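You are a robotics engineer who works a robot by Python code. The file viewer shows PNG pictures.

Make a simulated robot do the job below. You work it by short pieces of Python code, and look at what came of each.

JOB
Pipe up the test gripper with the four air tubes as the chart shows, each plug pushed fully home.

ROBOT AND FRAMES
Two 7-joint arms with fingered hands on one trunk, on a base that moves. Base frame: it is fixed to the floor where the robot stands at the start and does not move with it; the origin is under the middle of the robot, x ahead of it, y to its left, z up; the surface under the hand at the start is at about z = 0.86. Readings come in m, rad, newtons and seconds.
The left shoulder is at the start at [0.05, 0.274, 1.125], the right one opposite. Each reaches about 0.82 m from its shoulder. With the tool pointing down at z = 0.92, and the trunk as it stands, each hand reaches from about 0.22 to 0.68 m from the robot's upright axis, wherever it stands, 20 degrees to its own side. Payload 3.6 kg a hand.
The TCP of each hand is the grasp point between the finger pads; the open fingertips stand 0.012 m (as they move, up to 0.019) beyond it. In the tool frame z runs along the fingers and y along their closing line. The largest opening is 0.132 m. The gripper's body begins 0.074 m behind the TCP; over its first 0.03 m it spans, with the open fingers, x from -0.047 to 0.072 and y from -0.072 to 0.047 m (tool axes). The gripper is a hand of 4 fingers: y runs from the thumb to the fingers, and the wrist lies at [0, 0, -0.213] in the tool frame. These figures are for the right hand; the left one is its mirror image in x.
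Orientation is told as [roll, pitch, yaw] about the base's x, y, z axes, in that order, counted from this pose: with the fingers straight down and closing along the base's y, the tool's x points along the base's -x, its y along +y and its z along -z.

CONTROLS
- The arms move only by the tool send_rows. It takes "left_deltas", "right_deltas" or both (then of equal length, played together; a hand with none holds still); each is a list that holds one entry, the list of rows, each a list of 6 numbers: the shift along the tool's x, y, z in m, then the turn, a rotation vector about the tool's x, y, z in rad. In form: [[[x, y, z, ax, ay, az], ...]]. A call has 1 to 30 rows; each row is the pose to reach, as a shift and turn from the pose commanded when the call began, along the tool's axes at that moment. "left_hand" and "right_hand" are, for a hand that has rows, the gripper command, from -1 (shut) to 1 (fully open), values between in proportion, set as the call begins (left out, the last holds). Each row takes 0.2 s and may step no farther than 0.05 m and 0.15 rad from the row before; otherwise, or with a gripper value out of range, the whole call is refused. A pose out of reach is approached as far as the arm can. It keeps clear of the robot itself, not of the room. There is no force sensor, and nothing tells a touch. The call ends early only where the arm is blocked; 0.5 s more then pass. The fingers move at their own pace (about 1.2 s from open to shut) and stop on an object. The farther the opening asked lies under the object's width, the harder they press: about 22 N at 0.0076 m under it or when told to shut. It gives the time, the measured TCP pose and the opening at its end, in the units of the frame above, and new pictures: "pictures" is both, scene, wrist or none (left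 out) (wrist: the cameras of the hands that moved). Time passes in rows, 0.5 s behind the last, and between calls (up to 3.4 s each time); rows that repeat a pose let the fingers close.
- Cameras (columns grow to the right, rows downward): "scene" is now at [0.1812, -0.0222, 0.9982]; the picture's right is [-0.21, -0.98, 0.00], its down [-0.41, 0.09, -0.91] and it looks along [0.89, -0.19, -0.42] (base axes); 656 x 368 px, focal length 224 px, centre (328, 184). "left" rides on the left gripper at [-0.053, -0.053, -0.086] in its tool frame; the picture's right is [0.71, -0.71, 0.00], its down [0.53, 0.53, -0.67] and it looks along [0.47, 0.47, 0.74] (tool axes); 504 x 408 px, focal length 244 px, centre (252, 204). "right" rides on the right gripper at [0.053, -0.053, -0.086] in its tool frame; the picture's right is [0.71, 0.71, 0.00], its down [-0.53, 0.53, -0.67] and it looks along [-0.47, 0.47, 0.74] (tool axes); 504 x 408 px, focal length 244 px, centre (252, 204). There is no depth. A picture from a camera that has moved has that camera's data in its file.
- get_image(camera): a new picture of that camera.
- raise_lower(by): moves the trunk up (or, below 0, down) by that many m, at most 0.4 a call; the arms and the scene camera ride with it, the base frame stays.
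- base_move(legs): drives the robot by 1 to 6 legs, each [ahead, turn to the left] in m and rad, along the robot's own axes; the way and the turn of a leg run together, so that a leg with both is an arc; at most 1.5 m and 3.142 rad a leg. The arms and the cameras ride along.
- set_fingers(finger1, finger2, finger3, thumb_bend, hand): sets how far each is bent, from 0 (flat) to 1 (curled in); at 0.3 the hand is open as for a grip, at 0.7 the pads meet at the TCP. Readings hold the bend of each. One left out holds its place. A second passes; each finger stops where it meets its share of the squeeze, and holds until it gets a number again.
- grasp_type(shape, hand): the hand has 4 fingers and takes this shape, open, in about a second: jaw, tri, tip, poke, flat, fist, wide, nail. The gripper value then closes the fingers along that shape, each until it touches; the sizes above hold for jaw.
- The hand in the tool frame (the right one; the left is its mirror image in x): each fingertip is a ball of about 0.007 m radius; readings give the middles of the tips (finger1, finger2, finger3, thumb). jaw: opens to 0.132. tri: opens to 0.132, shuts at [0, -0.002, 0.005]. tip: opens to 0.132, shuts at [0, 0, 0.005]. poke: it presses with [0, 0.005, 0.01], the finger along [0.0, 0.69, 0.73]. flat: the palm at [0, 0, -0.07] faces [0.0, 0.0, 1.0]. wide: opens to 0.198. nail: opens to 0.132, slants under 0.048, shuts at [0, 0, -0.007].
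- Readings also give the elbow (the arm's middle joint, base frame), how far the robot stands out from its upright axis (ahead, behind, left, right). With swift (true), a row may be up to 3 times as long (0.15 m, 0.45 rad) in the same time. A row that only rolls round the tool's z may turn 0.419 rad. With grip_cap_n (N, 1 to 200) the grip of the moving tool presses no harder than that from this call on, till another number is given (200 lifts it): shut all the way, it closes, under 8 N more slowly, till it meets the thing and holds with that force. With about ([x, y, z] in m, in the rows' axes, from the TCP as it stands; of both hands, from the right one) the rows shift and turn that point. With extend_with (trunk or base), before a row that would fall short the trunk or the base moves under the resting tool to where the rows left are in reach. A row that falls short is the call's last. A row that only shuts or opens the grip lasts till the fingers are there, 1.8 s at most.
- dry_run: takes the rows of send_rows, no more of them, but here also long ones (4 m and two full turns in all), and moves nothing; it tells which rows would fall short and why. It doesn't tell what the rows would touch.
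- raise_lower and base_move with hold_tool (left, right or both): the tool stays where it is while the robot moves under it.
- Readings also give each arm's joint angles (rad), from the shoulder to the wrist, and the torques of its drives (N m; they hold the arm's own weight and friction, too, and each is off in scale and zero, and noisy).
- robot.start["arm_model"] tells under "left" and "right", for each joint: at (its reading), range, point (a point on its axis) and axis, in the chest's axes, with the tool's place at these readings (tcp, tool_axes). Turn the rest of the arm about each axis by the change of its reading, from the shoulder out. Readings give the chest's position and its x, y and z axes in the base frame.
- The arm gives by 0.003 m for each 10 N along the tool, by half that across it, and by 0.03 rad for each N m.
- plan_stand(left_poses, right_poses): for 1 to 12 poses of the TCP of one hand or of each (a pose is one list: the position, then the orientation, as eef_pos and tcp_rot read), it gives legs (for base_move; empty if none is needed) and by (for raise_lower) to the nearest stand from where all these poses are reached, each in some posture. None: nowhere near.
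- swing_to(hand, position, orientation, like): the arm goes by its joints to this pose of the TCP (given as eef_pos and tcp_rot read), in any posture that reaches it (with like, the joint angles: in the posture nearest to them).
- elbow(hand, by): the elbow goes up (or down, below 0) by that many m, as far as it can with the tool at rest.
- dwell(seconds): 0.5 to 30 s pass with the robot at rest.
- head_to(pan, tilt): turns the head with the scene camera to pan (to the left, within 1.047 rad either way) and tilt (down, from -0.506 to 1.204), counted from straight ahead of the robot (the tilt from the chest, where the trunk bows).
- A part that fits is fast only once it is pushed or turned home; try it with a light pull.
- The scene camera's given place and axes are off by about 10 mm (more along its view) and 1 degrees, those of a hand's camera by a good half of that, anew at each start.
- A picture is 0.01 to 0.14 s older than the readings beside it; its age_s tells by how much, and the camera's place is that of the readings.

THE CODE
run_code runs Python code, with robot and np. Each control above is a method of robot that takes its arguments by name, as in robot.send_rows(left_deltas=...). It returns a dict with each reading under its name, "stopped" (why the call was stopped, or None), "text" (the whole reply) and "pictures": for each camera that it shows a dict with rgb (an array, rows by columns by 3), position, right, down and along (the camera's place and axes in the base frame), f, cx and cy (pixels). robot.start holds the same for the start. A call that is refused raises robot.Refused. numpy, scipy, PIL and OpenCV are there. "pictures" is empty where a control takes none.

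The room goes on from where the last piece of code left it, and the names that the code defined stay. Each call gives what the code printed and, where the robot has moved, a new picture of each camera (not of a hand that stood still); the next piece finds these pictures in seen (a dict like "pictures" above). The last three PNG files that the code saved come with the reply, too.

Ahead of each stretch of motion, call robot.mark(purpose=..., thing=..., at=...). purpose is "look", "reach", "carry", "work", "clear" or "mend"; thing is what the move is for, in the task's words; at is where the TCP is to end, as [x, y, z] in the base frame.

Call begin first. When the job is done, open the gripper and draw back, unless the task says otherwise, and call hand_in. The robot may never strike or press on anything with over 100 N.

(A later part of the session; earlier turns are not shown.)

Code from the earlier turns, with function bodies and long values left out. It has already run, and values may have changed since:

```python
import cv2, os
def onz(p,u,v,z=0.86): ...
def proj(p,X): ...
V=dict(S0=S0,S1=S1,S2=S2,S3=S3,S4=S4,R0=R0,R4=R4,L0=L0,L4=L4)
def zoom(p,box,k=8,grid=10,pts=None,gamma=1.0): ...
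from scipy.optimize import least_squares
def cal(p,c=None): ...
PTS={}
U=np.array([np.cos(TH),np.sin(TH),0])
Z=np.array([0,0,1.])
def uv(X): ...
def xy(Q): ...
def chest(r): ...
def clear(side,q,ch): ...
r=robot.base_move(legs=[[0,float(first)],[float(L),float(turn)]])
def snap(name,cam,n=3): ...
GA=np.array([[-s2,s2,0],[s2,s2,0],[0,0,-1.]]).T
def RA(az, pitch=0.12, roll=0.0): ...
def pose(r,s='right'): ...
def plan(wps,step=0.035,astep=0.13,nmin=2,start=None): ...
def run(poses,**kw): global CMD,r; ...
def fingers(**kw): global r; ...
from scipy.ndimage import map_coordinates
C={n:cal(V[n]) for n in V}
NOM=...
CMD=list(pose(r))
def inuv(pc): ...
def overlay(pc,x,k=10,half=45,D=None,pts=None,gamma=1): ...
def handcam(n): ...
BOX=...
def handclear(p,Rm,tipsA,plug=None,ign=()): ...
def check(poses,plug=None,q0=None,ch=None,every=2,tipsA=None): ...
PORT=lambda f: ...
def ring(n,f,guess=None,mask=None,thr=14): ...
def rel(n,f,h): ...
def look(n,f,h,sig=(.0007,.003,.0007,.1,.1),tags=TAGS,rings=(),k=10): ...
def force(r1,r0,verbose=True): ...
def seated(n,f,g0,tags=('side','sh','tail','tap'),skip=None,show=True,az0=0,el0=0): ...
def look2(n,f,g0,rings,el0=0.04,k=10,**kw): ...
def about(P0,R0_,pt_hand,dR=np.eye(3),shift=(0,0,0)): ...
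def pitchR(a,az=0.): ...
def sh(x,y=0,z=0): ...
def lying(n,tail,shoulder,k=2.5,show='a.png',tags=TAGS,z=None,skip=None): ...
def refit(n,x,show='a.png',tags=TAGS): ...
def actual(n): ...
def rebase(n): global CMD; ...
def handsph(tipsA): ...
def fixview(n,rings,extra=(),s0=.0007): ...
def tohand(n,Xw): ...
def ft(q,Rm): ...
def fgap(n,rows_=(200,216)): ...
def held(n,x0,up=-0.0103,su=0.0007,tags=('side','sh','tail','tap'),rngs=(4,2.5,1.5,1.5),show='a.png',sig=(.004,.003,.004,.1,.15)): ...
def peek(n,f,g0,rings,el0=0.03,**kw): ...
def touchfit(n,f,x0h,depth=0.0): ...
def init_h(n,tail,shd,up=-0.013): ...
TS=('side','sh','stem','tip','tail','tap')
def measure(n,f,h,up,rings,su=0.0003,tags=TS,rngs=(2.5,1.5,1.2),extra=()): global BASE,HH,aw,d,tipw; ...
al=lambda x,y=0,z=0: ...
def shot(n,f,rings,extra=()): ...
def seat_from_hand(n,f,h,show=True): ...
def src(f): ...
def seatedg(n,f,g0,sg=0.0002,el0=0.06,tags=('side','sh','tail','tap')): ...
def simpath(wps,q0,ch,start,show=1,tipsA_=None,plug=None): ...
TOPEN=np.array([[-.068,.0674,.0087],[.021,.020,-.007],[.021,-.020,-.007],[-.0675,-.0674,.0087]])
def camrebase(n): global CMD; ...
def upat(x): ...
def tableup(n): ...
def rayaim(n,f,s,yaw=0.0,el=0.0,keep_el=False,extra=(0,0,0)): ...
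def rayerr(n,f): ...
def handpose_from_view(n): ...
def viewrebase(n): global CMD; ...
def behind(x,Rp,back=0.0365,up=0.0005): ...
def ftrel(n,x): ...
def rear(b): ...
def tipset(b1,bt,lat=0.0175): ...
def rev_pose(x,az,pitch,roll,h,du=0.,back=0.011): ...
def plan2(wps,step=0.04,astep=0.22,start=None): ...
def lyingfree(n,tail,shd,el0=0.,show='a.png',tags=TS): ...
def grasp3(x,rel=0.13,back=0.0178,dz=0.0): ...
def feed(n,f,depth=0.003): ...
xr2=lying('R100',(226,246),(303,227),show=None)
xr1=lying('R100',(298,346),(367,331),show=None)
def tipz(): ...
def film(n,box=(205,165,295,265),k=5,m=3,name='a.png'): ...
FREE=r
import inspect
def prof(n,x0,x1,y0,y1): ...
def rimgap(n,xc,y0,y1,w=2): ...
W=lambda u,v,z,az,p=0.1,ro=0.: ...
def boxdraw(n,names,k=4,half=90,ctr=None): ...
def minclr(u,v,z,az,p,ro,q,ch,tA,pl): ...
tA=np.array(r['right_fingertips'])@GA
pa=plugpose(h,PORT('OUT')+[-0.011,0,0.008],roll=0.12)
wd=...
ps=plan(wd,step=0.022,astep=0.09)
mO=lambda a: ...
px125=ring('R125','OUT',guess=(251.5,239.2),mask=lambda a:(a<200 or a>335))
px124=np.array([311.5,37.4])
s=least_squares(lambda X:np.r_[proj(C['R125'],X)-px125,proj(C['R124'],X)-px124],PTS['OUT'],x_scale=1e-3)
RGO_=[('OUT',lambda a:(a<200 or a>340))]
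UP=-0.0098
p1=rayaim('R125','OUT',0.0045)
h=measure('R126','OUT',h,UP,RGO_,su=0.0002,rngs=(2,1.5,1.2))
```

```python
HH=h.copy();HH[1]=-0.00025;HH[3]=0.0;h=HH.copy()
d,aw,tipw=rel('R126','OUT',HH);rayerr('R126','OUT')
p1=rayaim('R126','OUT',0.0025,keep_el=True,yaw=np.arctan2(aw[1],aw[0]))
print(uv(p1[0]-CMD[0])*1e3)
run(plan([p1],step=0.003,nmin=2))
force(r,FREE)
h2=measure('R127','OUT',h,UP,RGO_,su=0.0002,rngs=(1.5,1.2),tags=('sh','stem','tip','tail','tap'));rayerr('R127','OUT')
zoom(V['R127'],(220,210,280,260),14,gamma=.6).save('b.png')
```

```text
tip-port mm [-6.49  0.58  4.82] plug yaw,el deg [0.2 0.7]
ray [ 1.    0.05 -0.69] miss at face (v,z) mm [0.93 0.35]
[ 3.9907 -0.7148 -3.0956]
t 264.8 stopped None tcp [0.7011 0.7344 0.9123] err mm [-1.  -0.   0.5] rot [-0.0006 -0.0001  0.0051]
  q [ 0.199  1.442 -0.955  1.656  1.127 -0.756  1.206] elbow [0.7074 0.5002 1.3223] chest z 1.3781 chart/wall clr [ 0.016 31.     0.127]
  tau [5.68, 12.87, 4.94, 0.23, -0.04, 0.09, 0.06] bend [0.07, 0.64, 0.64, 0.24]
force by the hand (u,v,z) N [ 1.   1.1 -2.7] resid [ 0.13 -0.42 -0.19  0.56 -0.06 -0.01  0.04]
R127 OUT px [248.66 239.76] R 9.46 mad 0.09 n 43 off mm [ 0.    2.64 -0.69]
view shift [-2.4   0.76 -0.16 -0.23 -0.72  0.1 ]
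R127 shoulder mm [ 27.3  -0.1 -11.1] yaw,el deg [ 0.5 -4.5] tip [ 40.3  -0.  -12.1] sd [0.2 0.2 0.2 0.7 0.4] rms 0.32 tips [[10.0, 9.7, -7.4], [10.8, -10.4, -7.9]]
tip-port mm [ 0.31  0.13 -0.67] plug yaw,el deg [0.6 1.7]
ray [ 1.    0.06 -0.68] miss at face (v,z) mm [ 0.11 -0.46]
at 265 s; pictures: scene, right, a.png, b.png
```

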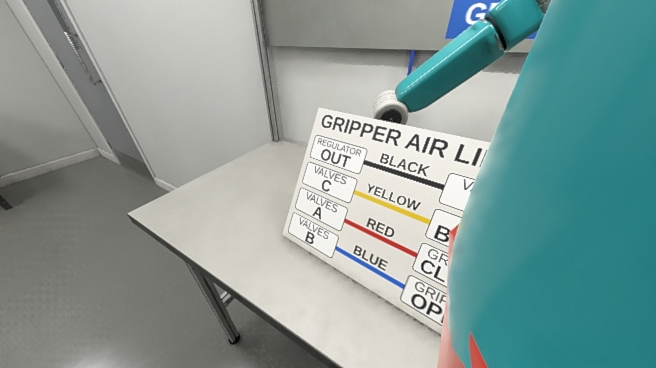

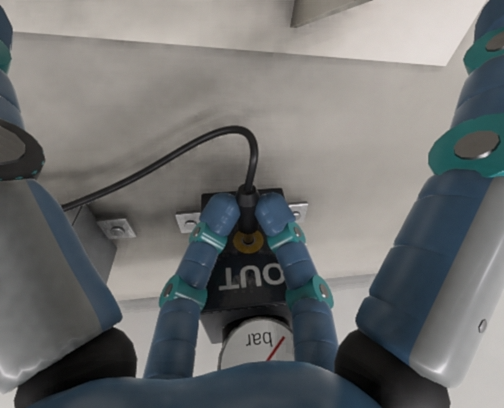

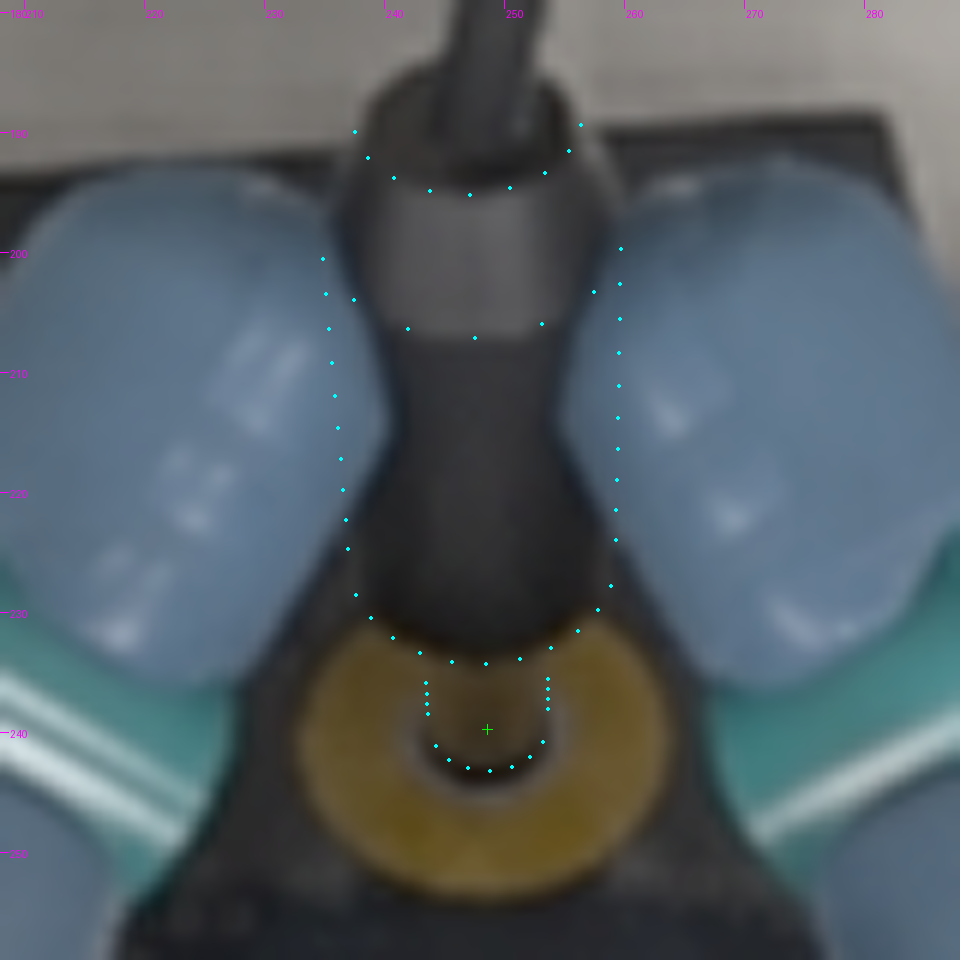

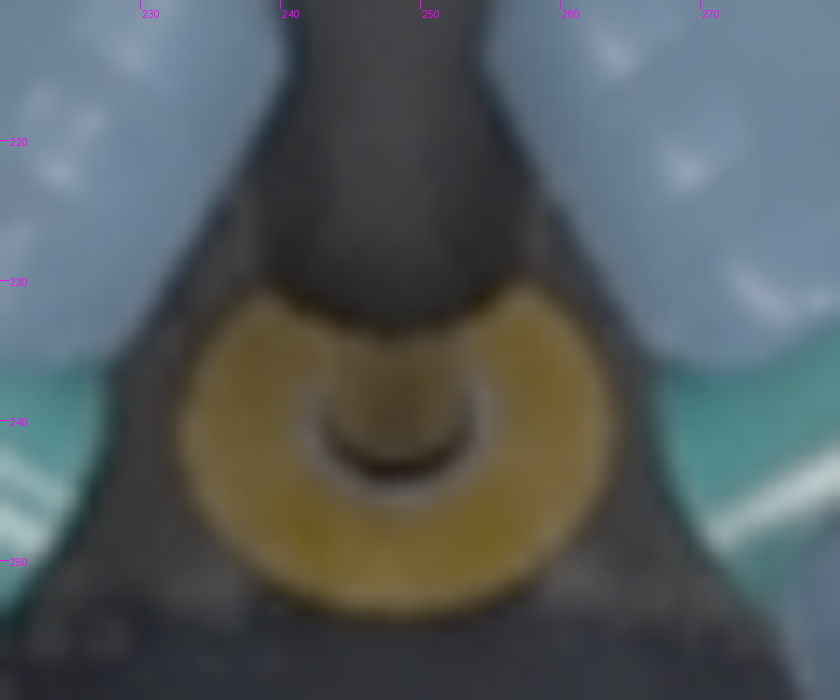

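```python
def patchshift(a,b,box,model='t'):
    A=cv2.cvtColor(V[a]['rgb'],cv2.COLOR_RGB2GRAY).astype(float);B=cv2.cvtColor(V[b]['rgb'],cv2.COLOR_RGB2GRAY).astype(float)
    x0,y0,x1,y1=box;yy,xx=np.mgrid[y0:y1,x0:x1].astype(float);T=A[y0:y1,x0:x1];T=(T-T.mean())/T.std();cx,cy=xx.mean(),yy.mean()
    def res(p):
        s=1+(p[2] if len(p)>2 else 0);I=map_coordinates(B,[cy+(yy-cy)*s+p[1],cx+(xx-cx)*s+p[0]],order=3);return ((I-I.mean())/I.std()-T).ravel()
    best=min(((np.sum(res([dx,dy])**2),dx,dy) for dx in range(-8,9) for dy in range(-8,9))) if model!='n' else (0,0,0)
    s=least_squares(res,[best[1],best[2]]+([0.] if model=='s' else []));return np.array([cx+.5,cy+.5]),s.x,np.sqrt(np.mean(s.fun**2))
for nm,b in (('tail',(241,188,254,199)),('taper',(242,202,253,212)),('fingerL',(212,195,238,228)),('fingerR',(258,195,285,228))):
    print(nm,patchshift('R126','R127',b,'n'))
for n in ('R125','R126','R127'):
    im=V[n]['rgb'].astype(float)[228:248,246:250].mean((1,2));print(n,np.round(im).astype(int))
feat={'flL':(178,210,196,232),'flR':(292,202,308,222),'flV':(100,216,138,240),'T':(218,260,240,288),'U':(240,260,262,288),'O':(262,260,280,286),'bar':(242,322,272,342),'gus':(280,20,310,40),'plate':(425,55,450,78)}
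for k,b in feat.items(): print(k,*[np.round(a,3) for a in patchshift('R126','R127',b,'s')])
```

```text
tail (array([247.5, 193.5]), array([-0.0267, -0.4751]), np.float64(0.12778128016708476))
taper (array([247.5, 207. ]), array([-0.205 , -0.1592]), np.float64(0.11245635840370324))
fingerL (array([225. , 211.5]), array([-0.0492, -0.077 ]), np.float64(0.08879543218020997))
fingerR (array([271.5, 211.5]), array([ 0.4619, -0.0697]), np.float64(0.2782526390972623))
R125 [25 23 21 20 19 24 39 41 40 40 40 40 38 43 61 71 70 68 69 70]
R126 [20 18 16 15 13 18 29 30 29 28 27 27 26 28 38 49 47 44 44 46]
R127 [18 16 14 13 11 12 22 28 27 25 25 24 24 24 20  8 25 45 43 41]
flL [187. 221.] [-0.486  0.959  0.008] 0.124
flR [300. 212.] [1.521 0.889 0.035] 0.446
flV [119. 228.] [-2.233  1.147  0.02 ] 0.204
T [229. 274.] [1.043 3.584 0.038] 0.269
U [251. 274.] [1.901 3.414 0.036] 0.2
O [271. 273.] [2.571 3.473 0.039] 0.188
bar [257. 332.] [2.574 6.965 0.049] 0.15
gus [295.  30.] [ 4.426 -7.452  0.023] 0.19
plate [437.5  66.5] [ 9.412 -3.734 -0.174] 0.105
at 265 s; pictures: none, as the robot has not moved
```

```python
B0=[CMD[0].copy(),CMD[1].copy()]
ps=[sh(0.0002,0,0.0012),sh(0.0015,0,0.0014),sh(0.0032,0,0.0014)]
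robot.mark(purpose='work',thing='second black plug into REGULATOR OUT',at=ps[-1][0].tolist())
run(ps)
force(r,FREE)
h2=measure('R128','OUT',h,UP,RGO_,su=0.0002,rngs=(2,1.5,1.2),tags=('sh','tail','tap'));rayerr('R128','OUT')
zoom(V['R128'],(220,210,280,260),14,gamma=.6).save('b.png')
print(patchshift('R126','R128',(241,188,254,199),'n'))
```

```text
t 265.7 stopped None tcp [0.7026 0.7327 0.9136] err mm [-2.8 -1.7  0.4] rot [-0.0006 -0.0001  0.0051]
  q [ 0.197  1.449 -0.953  1.653  1.143 -0.75   1.192] elbow [0.7095 0.5001 1.325 ] chest z 1.3781 chart/wall clr [ 0.017 31.     0.126]
  tau [5.69, 14.32, 5.08, -0.93, -0.34, -0.09, 0.06] bend [0.07, 0.65, 0.64, 0.24]
force by the hand (u,v,z) N [ 3.2  1.1 -2.3] resid [ 0.16 -0.23 -0.18  0.4  -0.04 -0.01  0.04]
R128 OUT px [248.38 234.58] R 9.46 mad 0.16 n 43 off mm [0.   2.4  0.65]
view shift [-2.31 -0.28 -0.02  0.09 -0.69  0.09]
R128 shoulder mm [ 26.7  -0.3 -11.7] yaw,el deg [-0.3 -7. ] tip [ 39.6  -0.4 -13.3] sd [0.3 0.2 0.2 1.  0.5] rms 0.15 tips [[10.0, 9.7, -7.4], [9.8, -10.0, -7.3]]
tip-port mm [ 1.29 -0.18  0.77] plug yaw,el deg [ 0.2 -0.9]
ray [ 1.    0.06 -0.71] miss at face (v,z) mm [-0.26  1.68]
(array([247.5, 193.5]), array([-0.0872, -0.2659]), np.float64(0.18209680418445093))
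at 266 s; pictures: scene, a.png, b.png
```

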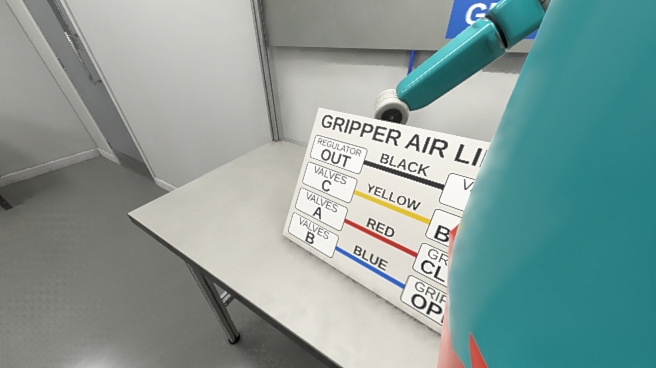

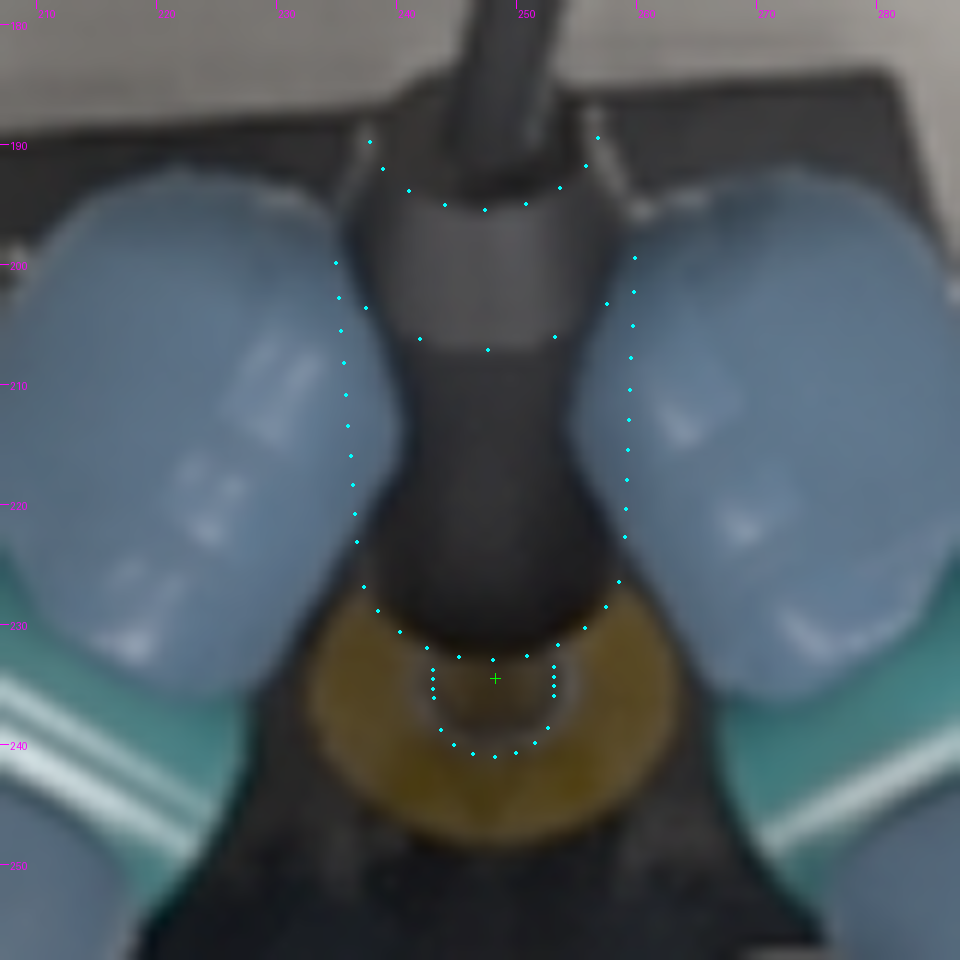

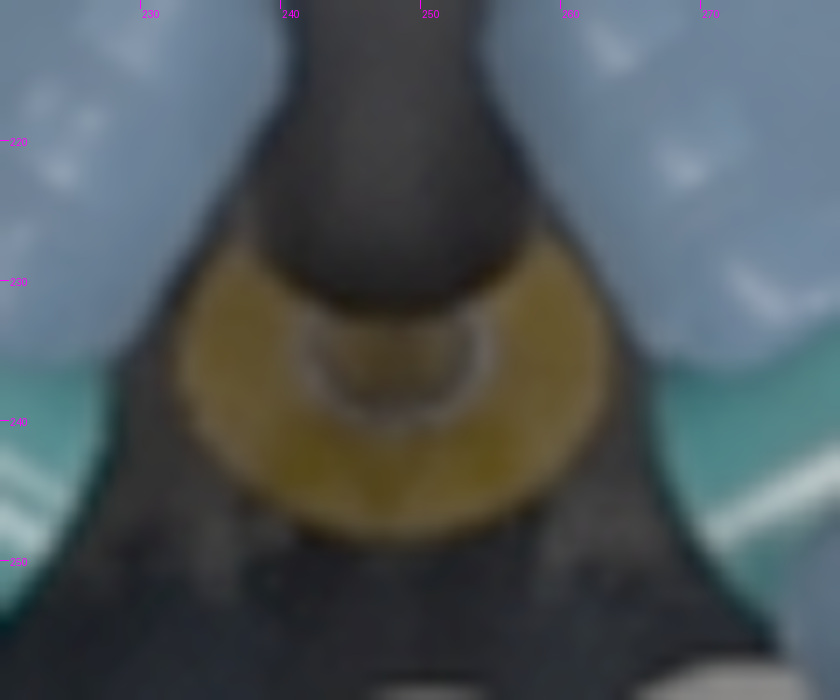

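```python
B0=[CMD[0].copy(),CMD[1].copy()]
print(handclear(*sh(0.003),tA))
ps=[sh(0.002,0,-0.0002),sh(0.004,0,-0.0004),sh(0.006,0,-0.0005)]
run(ps)
force(r,FREE)
h2=measure('R129','OUT',h,UP,RGO_,su=0.0002,rngs=(2,1.5,1.2),tags=('sh','tail','tap'));rayerr('R129','OUT')
zoom(V['R129'],(220,210,280,260),14,gamma=.6).save('b.png')
```

```text
[(2.0, 'gauge', 'k1'), (3.0, 'reg', 'k2'), (5.4, 'gauge2', 'k1')]
t 266.7 stopped None tcp [0.7078 0.7344 0.9121] err mm [-3.5 -0.1 -0.6] rot [-0.0013  0.002   0.0051]
  q [ 0.197  1.447 -0.953  1.634  1.162 -0.742  1.166] elbow [0.7098 0.4985 1.3252] chest z 1.3781 chart/wall clr [ 0.018 31.     0.125]
  tau [6.01, 15.58, 5.03, -2.0, -0.8, -0.28, 0.07] bend [0.07, 0.65, 0.65, 0.24]
force by the hand (u,v,z) N [ 6.2  1.4 -2.3] resid [ 0.54 -0.48 -0.36  0.68 -0.07 -0.02  0.06]
R129 OUT px [247.72 231.54] R 9.32 mad 0.14 n 43 off mm [ 0.    0.95 -0.98]
view shift [-0.79  0.82 -0.1  -0.24 -0.23  0.02]
R129 shoulder mm [ 26.3  -0.4 -11.1] yaw,el deg [-0.6 -4.7] tip [ 39.3  -0.6 -12.1] sd [0.3 0.2 0.2 1.  0.6] rms 0.13 tips [[10.0, 9.7, -7.4], [9.8, -10.0, -7.3]]
tip-port mm [ 5.21 -0.11  0.97] plug yaw,el deg [-0.5  1.2]
ray [ 1.    0.06 -0.73] miss at face (v,z) mm [-0.43  4.79]
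at 267 s; pictures: scene, right, a.png, b.png
```

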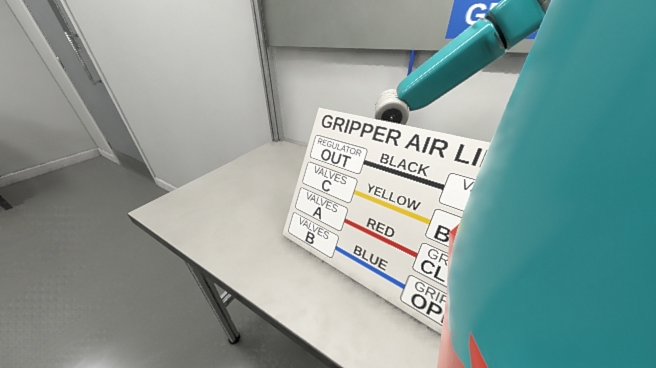

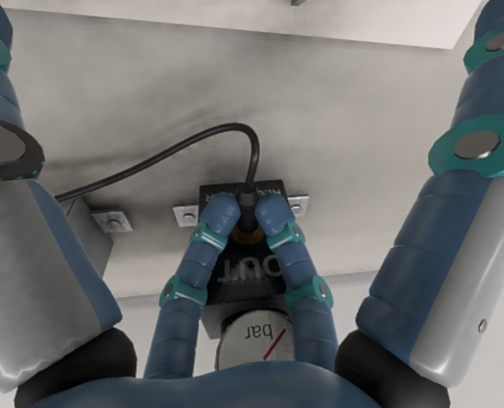

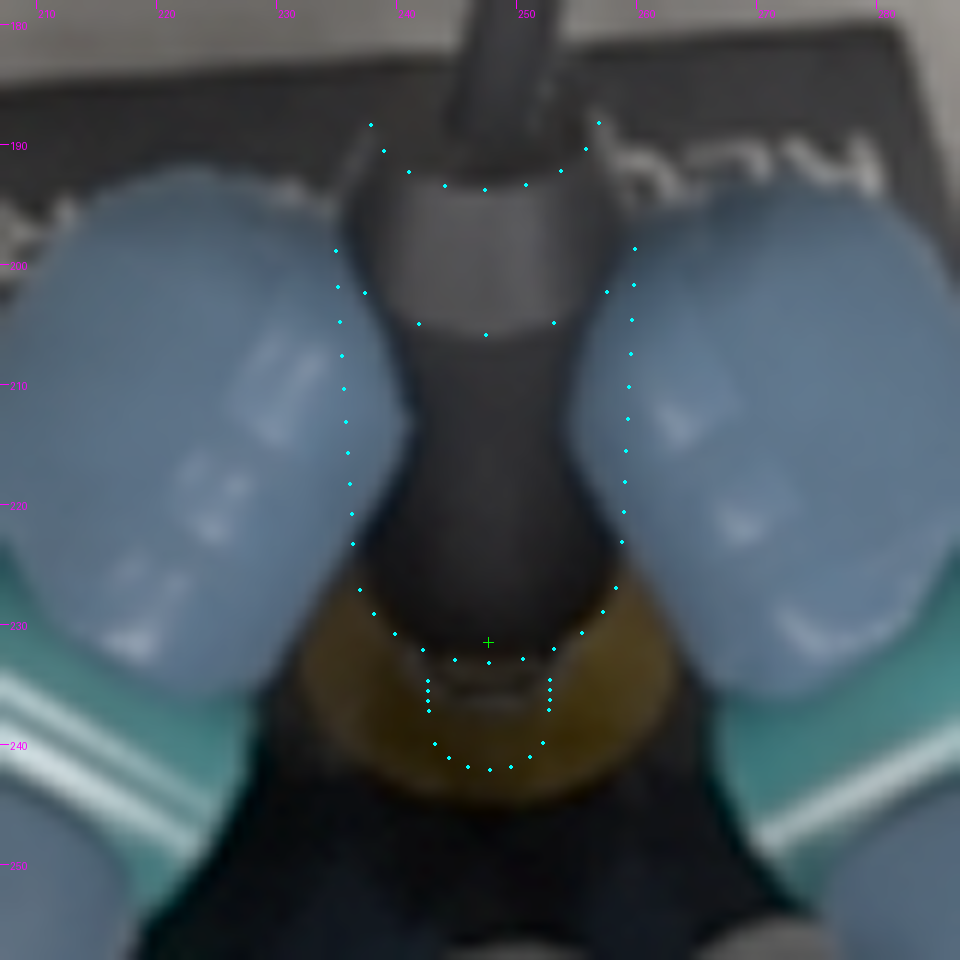

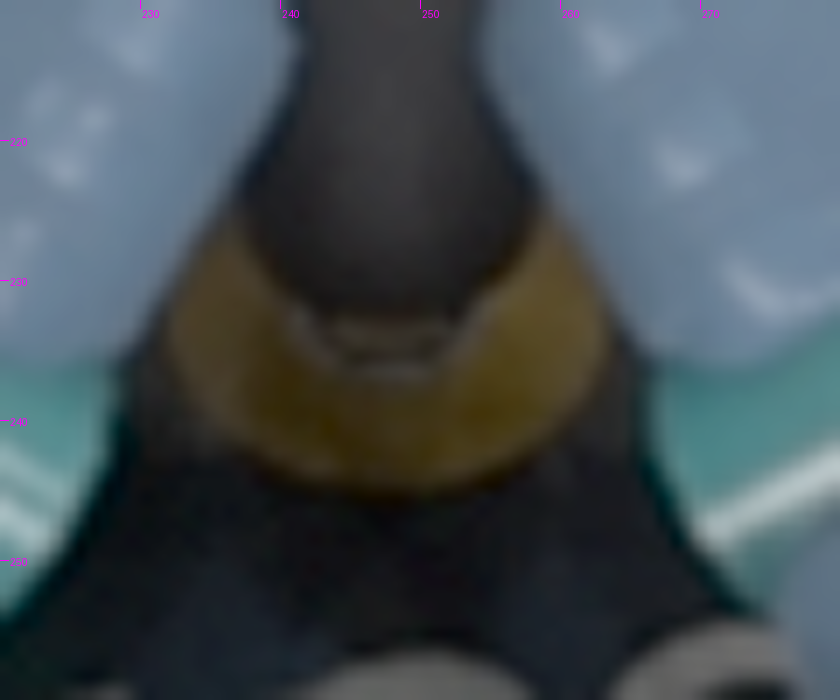

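```python
B0=[CMD[0].copy(),CMD[1].copy()]
run([sh(0.0007),sh(-0.0035)])
fingers(finger2=0.60,finger3=0.60)
snap('R130','right',6);C['R130']=cal(V['R130']);fixview('R130',RGO_)
x=seated('R130','OUT',0.007,el0=0.02)
x=seatedg('R130','OUT',0.0065,sg=0.0005,el0=0.03)
overlay(inuv(C['R130']),x,10,45,pts=proj(C['R130'],[PTS['OUT']]),gamma=.55).save('a.png')
```

```text
t 267.3 stopped None tcp [0.7071 0.7342 0.9134] err mm [-0.7 -0.3  0.7] rot [-0.0007 -0.0029  0.005 ]
  q [ 0.197  1.449 -0.951  1.642  1.148 -0.749  1.18 ] elbow [0.7065 0.4995 1.3238] chest z 1.3781 chart/wall clr [ 0.017 31.     0.124]
  tau [5.5, 13.15, 5.01, 0.62, -0.05, 0.0, 0.11] bend [0.07, 0.65, 0.65, 0.24]
None [0.07, 0.6, 0.6, 0.24] tips(n,l,up) mm [[-68.0, 67.4, 8.7], [16.9, 16.9, -6.8], [15.9, -16.5, -5.9], [-67.5, -67.4, 8.7]]
R130 OUT px [248.4  232.21] R 9.51 mad 0.06 n 25 off mm [-0.   -0.73 -0.62]
view shift [ 0.74  0.41 -0.03 -0.12  0.22 -0.03]
R130 OUT gap mm 4.5 yaw,el [0.3 3.8] sd [0.9 0.2 0.3 0.7 1.5] rms 0.14 fingertips on plug (axial,lat,up) [[-14.1, 16.5, 7.7], [-15.4, -16.8, 4.6]]
R130 gap 6.1 [0.6 1.5] rms 0.16 tips [[-12.7, 16.5, 6.8], [-14.0, -16.7, 3.7]] tips-port [-19.6  -0.3   4.9]
at 268 s; pictures: scene, a.png
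```

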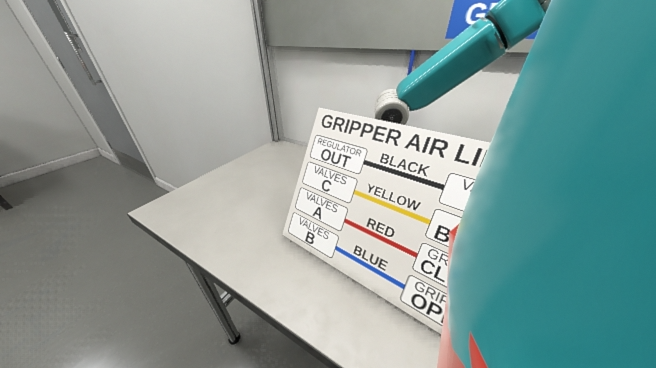

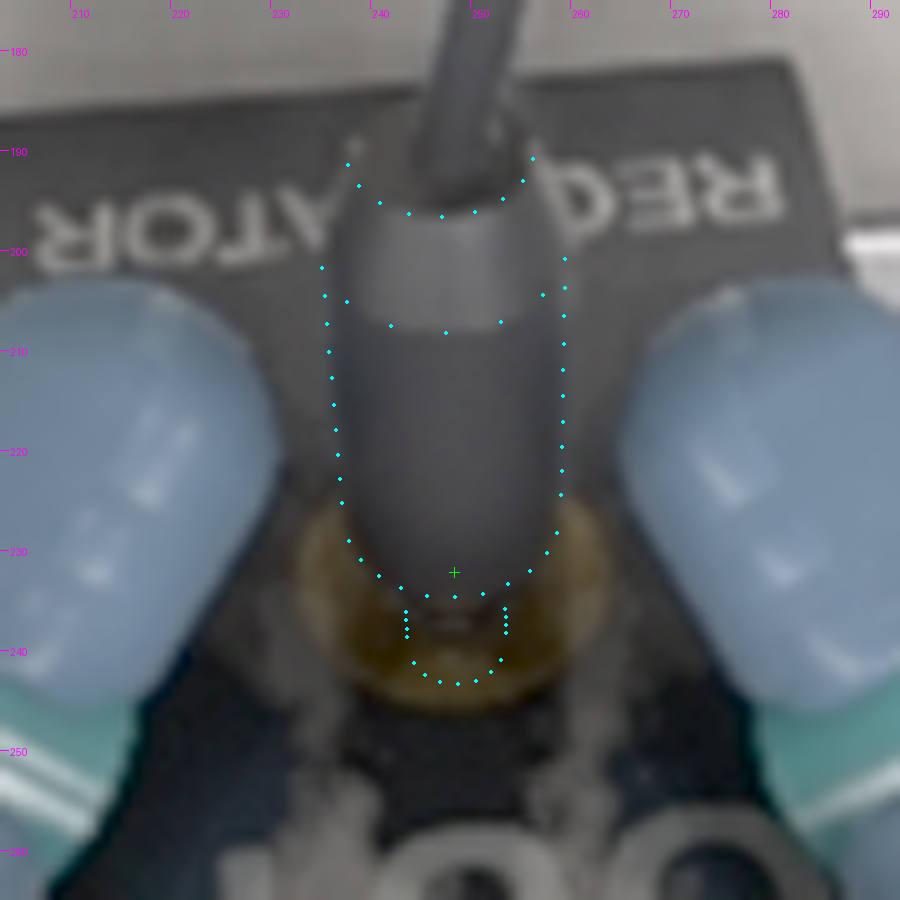

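```python
viewrebase('R130')
pb=behind(x,RA(0,0.09,0.12),back=0.0382,up=0.0)
ps=plan([pb],step=0.009,astep=0.05)
check(ps,every=1)
robot.mark(purpose='reach',thing='tail of the black plug at REGULATOR OUT',at=pb[0].tolist())
run(ps)
fingers(finger2=0.70,finger3=0.70)
x=peek('R131','OUT',0.006,RGO_,el0=0.02)
x=seatedg('R131','OUT',0.006,sg=0.0005,el0=0.02);ftrel('R131',x)
force(r,FREE)
```

```text
cmd - view mm [ 1.   2.1 -0.8]
0  [ 0.19  1.44 -0.95  1.65  1.14 -0.75  1.2 ] [0.71 0.5  1.32] arm 17(31) [(5.4, 'gauge', 'k1'), (5.6, 'reg', 'k1')]
1  [ 0.19  1.43 -0.95  1.67  1.13 -0.75  1.22] [0.71 0.5  1.32] arm 17(31) [(11.3, 'gauge', 'k1'), (11.4, 'reg', 'k1')]
t 269.3 stopped None tcp [0.692  0.7335 0.9096] err mm [-0.5  1.2  0. ] rot [ 0.0015 -0.0037  0.0021]
  q [ 0.192  1.433 -0.949  1.669  1.117 -0.757  1.222] elbow [0.7045 0.498  1.3185] chest z 1.3781 chart/wall clr [ 0.016 31.     0.127]
  tau [6.2, 12.97, 5.07, 0.55, -0.01, 0.12, 0.06] bend [0.07, 0.6, 0.6, 0.24]
None [0.07, 0.67, 0.67, 0.24] tips(n,l,up) mm [[-68.0, 67.4, 8.7], [7.6, 8.0, -6.6], [7.4, -7.6, -7.1], [-67.5, -67.4, 8.7]]
R131 OUT px [249.91 251.52] R 9.31 mad 0.07 n 43 off mm [-0.    1.28  1.11]
view shift [-1.31 -0.75  0.12  0.24 -0.4   0.08]
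R131 OUT gap mm 6.0 yaw,el [2.8 3.1] sd [0.7 0.1 0.3 1.3 0.8] rms 0.50 fingertips on plug (axial,lat,up) [[-35.0, 9.3, 2.1], [-35.9, -6.1, -0.3]]
R131 gap 6.0 [2.8 3.1] rms 0.50 tips [[-35.0, 9.3, 2.1], [-35.9, -6.1, -0.3]] tips-port [-41.5  -0.4  -1.4]
closed tip on plug (axial,lat,up) [-36.8   1.5   0.7]
force by the hand (u,v,z) N [-0.8  0.5 -2.5] resid [ 0.11 -1.25  0.08  0.67 -0.08 -0.04  0.03]
at 271 s; pictures: scene, right, a.png
```

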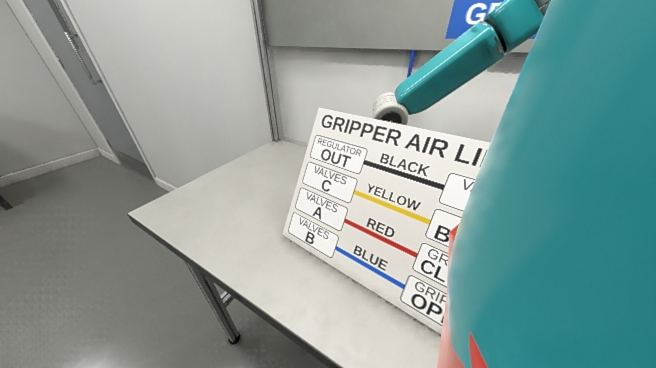

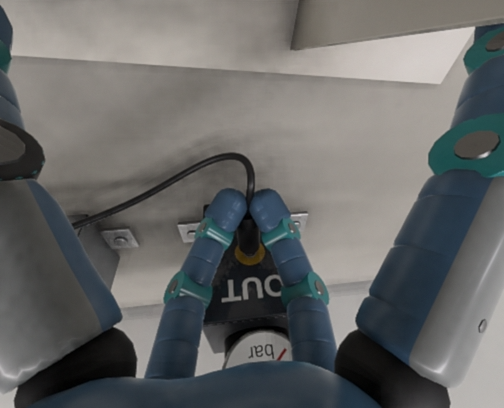

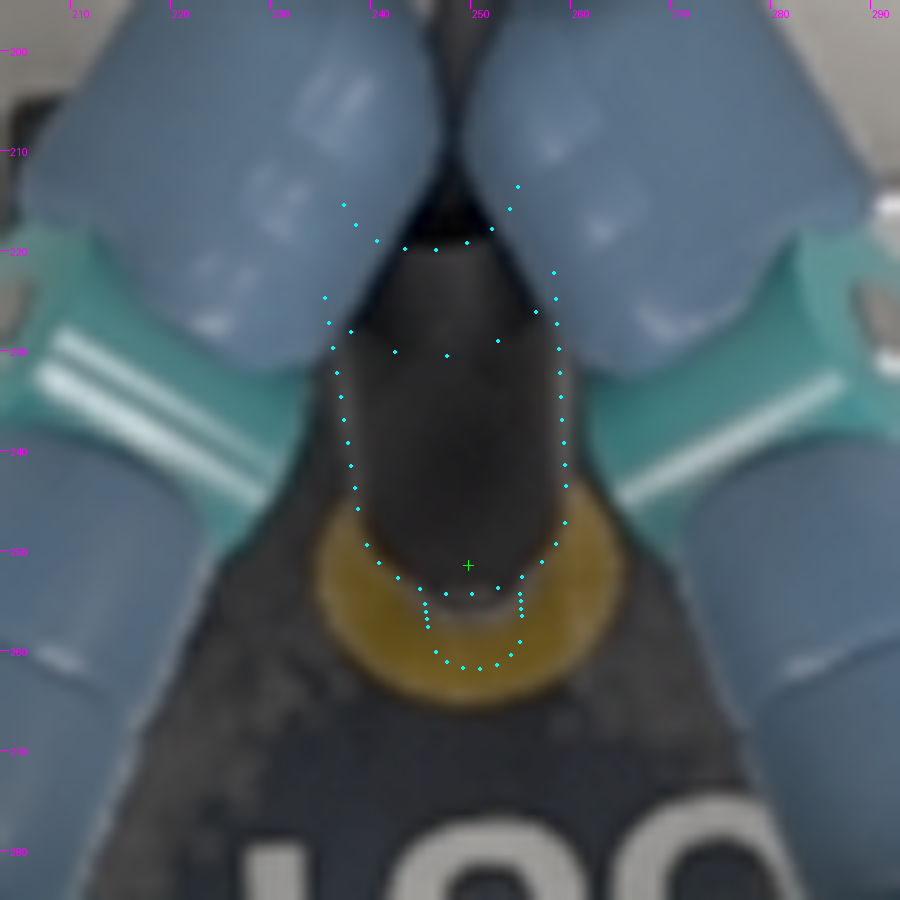

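```python
B0=[CMD[0].copy(),CMD[1].copy()]
ds=[0.0035,0.007,0.0105,0.014,0.0175,0.0205,0.023]
ps=[sh(a,0.0002*min(1,a/0.007),0.0007*min(1,a/0.007)) for a in ds]
robot.mark(purpose='work',thing='black plug home into REGULATOR OUT',at=ps[-1][0].tolist())
run(ps+[ps[-1]])
force(r,FREE)
snap('R132','right',6);C['R132']=cal(V['R132'])
print(np.round(np.array(r['right_fingertips'])[1:3]@GA*1e3,1))
zoom(V['R132'],(215,200,285,270),12,gamma=.55).save('b.png')
rimgap('R132',249,243,264)
```

```text
t 272.6 stopped None tcp [0.7047 0.7332 0.9091] err mm [-10.7   0.7  -1.2] rot [ 0.003   0.0133 -0.0016]
  q [ 0.19   1.436 -0.948  1.613  1.206 -0.724  1.126] elbow [0.7092 0.4975 1.3226] chest z 1.379 chart/wall clr [ 0.018 31.     0.125]
  tau [4.87, 21.45, 5.14, -8.39, -2.51, -1.19, 0.03] bend [0.07, 0.69, 0.7, 0.24]
force by the hand (u,v,z) N [19.1  1.5 -4. ] resid [ 0.65 -0.8  -0.03  0.26 -0.04 -0.03  0.02]
[[ 5.7  6.2 -5.6]
 [ 4.9 -4.3 -5.2]]
R132 rim 250.96 ring edge 255.85 diff 4.90
at 273 s; pictures: scene, right, b.png
```

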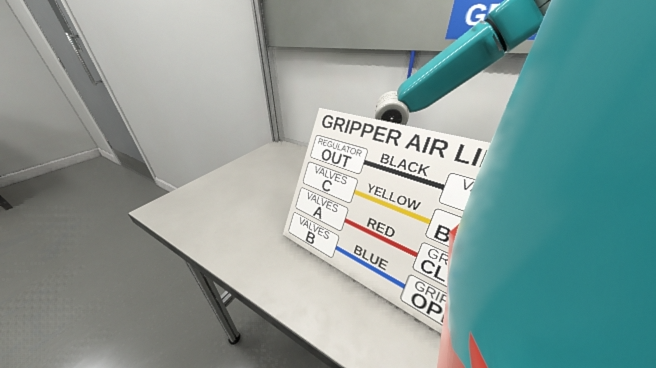

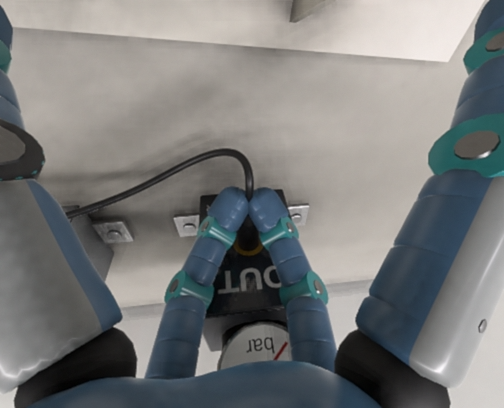

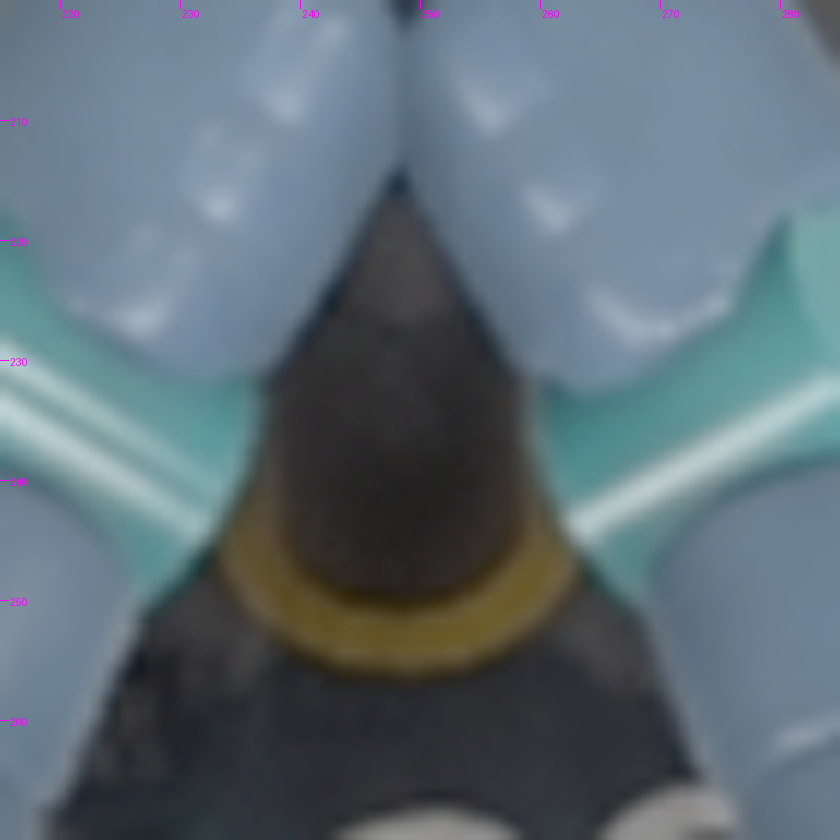

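```python
ps=[sh(a,0.0002,0.0007) for a in (0.018,0.012,0.007,0.003)]
robot.mark(purpose='work',thing='light pull on black plug at REGULATOR OUT',at=ps[-1][0].tolist())
run(ps)
force(r,FREE)
x=peek('R133','OUT',0.000,[('OUT',lambda a:(10<a<170))],el0=0.0)
rimgap('R133',249,245,267)
print(np.round(np.array(r['right_fingertips'])[1:3]@GA*1e3,1))
pc=C['R133'];print(proj(pc,[PTS['OUT']+Z*0.009,PTS['OUT']+Z*0.00625,PTS['OUT']+Z*0.00625-U*0.001]))
```

```text
t 273.8 stopped None tcp [0.697  0.7348 0.9101] err mm [ 1.6  2.3 -0.2] rot [-0.0014 -0.0051 -0.0018]
  q [ 0.19   1.435 -0.944  1.653  1.136 -0.756  1.203] elbow [0.7082 0.5003 1.3228] chest z 1.3782 chart/wall clr [ 0.016 31.     0.126]
  tau [5.93, 10.3, 4.56, 2.13, 0.55, 0.21, 0.14] bend [0.07, 0.66, 0.68, 0.24]
force by the hand (u,v,z) N [-3.   0.  -2.3] resid [ 0.61 -1.11 -0.17  0.69 -0.09 -0.03  0.09]
R133 OUT px [248.74 245.59] R 9.27 mad 0.03 n 32 off mm [ 0.    1.36 -0.18]
view shift [-1.25  0.26 -0.07 -0.08 -0.38  0.06]
R133 OUT gap mm -0.0 yaw,el [0.8 0.8] sd [0.6 0.1 0.3 1.9 0.7] rms 0.05 fingertips on plug (axial,lat,up) [[-35.8, 8.4, 0.6], [-38.2, -6.1, 0.1]]
R133 rim 254.38 ring edge 259.07 diff 4.70
[[ 8.1  7.8 -7.5]
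 [ 6.  -6.7 -6.1]]
[[250.2563 258.6158]
 [249.768  254.5207]
 [249.7487 253.6101]]
at 274 s; pictures: scene, right, a.png
```

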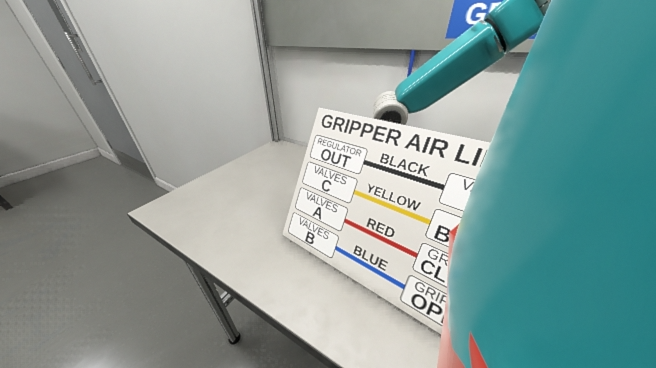

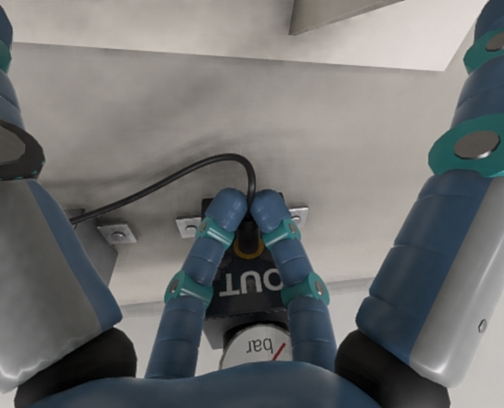

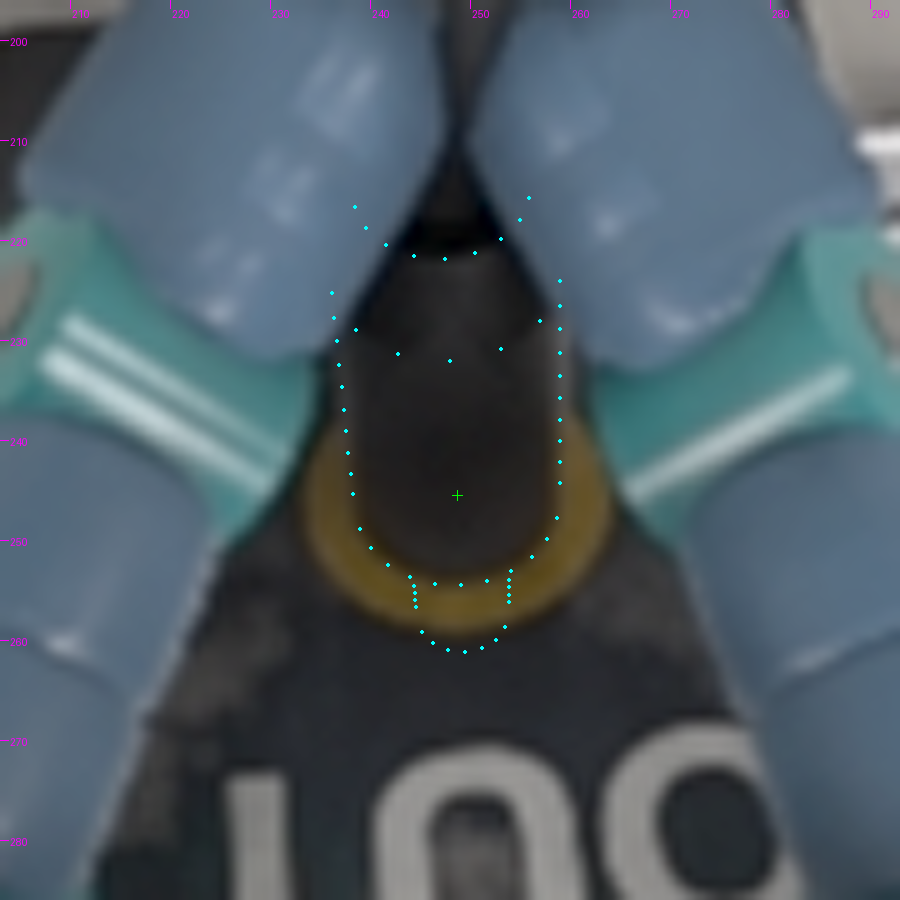

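```python
BOX['pOUT']=([0.714,0.727,0.898],[0.7434,0.740,0.911])
q0=np.array(r['right_joint angles']);ch=chest(r)
TO2=TOPEN.copy();TO2[1]=[.0195,.019,-.0055];TO2[2]=[.0195,-.0195,-.0055]
wo=[W(0.690,0.733,0.925,0,0.09,0.12),W(0.685,0.718,0.94,-10,0.06,0.1),W(0.686,0.69,0.958,-24,0.03,0.07),W(0.703,0.665,0.995,-33,0.0,0.03),W(0.728,0.66,1.045,-28,0.0,0.0),W(0.74,0.655,1.085,5,0.0),W(0.728,0.65,1.095,60,0.05),W(0.712,0.648,1.09,118,0.1)]
ps=plan(wo,step=0.015,astep=0.1)
q=check(ps,every=2,tipsA=TO2)
for dv in (-0.1,-0.15,-0.2,-0.35,-0.5):
    chd=(ch[0]+xy(np.array([0.031*dv,dv,0])),ch[1]);pe=(wo[-1][0]+xy(np.array([0.031*dv,dv,0])),wo[-1][1])
    print(dv,np.round(clear('right',q,chd),3),handclear(*pe,TO2)[:2])
print(xr1,xr2);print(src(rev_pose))
```

```text
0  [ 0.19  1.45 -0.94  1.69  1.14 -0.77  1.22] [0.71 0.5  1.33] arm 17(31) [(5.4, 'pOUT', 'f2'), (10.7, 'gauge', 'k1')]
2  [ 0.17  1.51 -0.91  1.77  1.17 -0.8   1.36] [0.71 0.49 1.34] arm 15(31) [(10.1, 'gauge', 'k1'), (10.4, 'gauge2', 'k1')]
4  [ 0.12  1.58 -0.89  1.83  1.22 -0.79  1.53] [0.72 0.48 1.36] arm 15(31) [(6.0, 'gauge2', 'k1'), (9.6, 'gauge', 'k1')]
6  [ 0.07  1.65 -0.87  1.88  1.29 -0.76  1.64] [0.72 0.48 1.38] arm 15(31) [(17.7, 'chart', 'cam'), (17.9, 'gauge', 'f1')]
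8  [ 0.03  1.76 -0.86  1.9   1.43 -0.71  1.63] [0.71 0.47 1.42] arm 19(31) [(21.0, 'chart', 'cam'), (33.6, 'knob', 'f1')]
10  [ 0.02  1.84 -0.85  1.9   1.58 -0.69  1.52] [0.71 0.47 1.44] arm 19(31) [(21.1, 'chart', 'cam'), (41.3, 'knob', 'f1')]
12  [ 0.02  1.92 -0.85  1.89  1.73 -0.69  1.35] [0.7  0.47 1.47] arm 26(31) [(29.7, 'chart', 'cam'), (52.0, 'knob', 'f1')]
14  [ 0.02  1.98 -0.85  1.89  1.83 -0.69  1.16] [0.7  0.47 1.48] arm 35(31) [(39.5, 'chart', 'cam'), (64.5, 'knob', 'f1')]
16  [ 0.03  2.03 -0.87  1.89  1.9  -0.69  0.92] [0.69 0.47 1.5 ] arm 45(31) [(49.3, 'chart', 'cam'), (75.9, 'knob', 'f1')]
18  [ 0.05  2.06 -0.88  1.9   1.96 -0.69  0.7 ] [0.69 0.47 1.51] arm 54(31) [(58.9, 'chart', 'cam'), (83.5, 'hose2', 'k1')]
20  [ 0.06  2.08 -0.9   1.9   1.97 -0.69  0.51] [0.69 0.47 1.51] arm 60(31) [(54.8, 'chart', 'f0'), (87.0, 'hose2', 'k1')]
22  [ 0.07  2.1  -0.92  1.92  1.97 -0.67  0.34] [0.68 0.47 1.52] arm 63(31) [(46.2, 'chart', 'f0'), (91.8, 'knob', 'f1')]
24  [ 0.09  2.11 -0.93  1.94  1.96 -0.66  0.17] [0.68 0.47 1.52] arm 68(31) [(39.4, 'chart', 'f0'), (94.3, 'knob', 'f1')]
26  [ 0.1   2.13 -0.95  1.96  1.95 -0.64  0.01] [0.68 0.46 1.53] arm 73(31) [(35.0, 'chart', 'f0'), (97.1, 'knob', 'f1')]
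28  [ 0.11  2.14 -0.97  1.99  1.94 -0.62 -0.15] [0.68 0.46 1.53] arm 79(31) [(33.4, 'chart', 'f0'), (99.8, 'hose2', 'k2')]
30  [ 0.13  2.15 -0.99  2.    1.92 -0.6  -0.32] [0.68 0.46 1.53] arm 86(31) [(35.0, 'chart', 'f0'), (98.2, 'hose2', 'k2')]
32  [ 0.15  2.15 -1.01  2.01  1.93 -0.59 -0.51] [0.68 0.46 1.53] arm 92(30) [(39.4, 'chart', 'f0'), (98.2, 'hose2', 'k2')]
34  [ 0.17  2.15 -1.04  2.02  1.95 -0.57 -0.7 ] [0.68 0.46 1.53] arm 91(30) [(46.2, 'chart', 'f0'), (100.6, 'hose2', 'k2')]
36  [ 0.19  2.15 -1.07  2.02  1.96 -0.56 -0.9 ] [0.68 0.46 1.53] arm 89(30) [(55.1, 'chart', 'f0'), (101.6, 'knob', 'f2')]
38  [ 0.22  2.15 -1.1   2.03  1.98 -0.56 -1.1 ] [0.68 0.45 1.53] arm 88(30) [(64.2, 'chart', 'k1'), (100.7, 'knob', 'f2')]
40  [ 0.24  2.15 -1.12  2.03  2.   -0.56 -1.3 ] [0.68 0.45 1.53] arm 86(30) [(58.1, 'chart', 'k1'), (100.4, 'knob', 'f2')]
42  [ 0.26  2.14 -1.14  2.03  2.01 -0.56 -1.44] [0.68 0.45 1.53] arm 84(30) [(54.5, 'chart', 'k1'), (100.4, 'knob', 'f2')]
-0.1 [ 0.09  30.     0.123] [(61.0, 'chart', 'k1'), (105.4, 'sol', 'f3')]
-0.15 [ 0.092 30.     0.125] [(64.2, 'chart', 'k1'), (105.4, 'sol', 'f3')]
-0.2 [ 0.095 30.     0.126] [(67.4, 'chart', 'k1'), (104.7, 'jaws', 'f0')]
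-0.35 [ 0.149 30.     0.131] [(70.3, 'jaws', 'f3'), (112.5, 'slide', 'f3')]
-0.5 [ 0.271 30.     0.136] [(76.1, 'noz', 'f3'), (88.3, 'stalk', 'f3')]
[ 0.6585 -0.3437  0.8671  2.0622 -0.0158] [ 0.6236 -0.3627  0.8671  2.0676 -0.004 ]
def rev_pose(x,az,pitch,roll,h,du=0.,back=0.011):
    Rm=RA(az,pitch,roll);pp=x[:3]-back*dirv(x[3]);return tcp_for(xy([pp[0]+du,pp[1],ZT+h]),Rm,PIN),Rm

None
at 274 s; pictures: none, as the robot has not moved
```

```python
robot.mark(purpose='clear',thing='black plug at REGULATOR OUT',at=wo[-1][0].tolist())
run([sh(0.005,0.0002,0.0007)])
fingers(finger2=0.58,finger3=0.58)
ps=plan2(wo,step=0.022,astep=0.21);print(len(ps))
run(ps,swift=True)
snap('R134','right',5);C['R134']=cal(V['R134'])
zoom(V['R134'],(0,0,504,408),2,grid=50,pts=proj(C['R134'],[PTS['OUT'],PTS['OUT']-0.028*U]),gamma=.8).save('a.png')
```

```text
t 274.4 stopped None tcp [0.6969 0.7348 0.91  ] err mm [-0.5  2.3 -0.3] rot [-0.0013 -0.0037 -0.0028]
  q [ 0.19   1.435 -0.944  1.651  1.141 -0.754  1.197] elbow [0.7082 0.5003 1.3228] chest z 1.3782 chart/wall clr [ 0.016 31.     0.127]
  tau [5.82, 12.2, 4.9, 1.67, 0.4, 0.23, 0.05] bend [0.07, 0.66, 0.68, 0.24]
None [0.07, 0.57, 0.58, 0.24] tips(n,l,up) mm [[-68.0, 67.4, 8.7], [19.4, 18.7, -4.9], [19.1, -19.5, -5.1], [-67.5, -67.4, 8.7]]
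22
t 280.6 stopped None tcp [0.7122 0.6483 1.0886] err mm [ 0.2  0.3 -1.4] rot [0.0003 0.0032 0.0006]
  q [ 0.274  2.138 -1.152  2.025  2.014 -0.562 -1.452] elbow [0.68   0.4523 1.5259] chest z 1.3782 chart/wall clr [ 0.084 30.     0.12 ]
  tau [3.46, 11.98, 4.09, -1.87, -0.11, 0.1, 0.07] bend [0.07, 0.57, 0.57, 0.24]
at 281 s; pictures: scene, right, a.png
```

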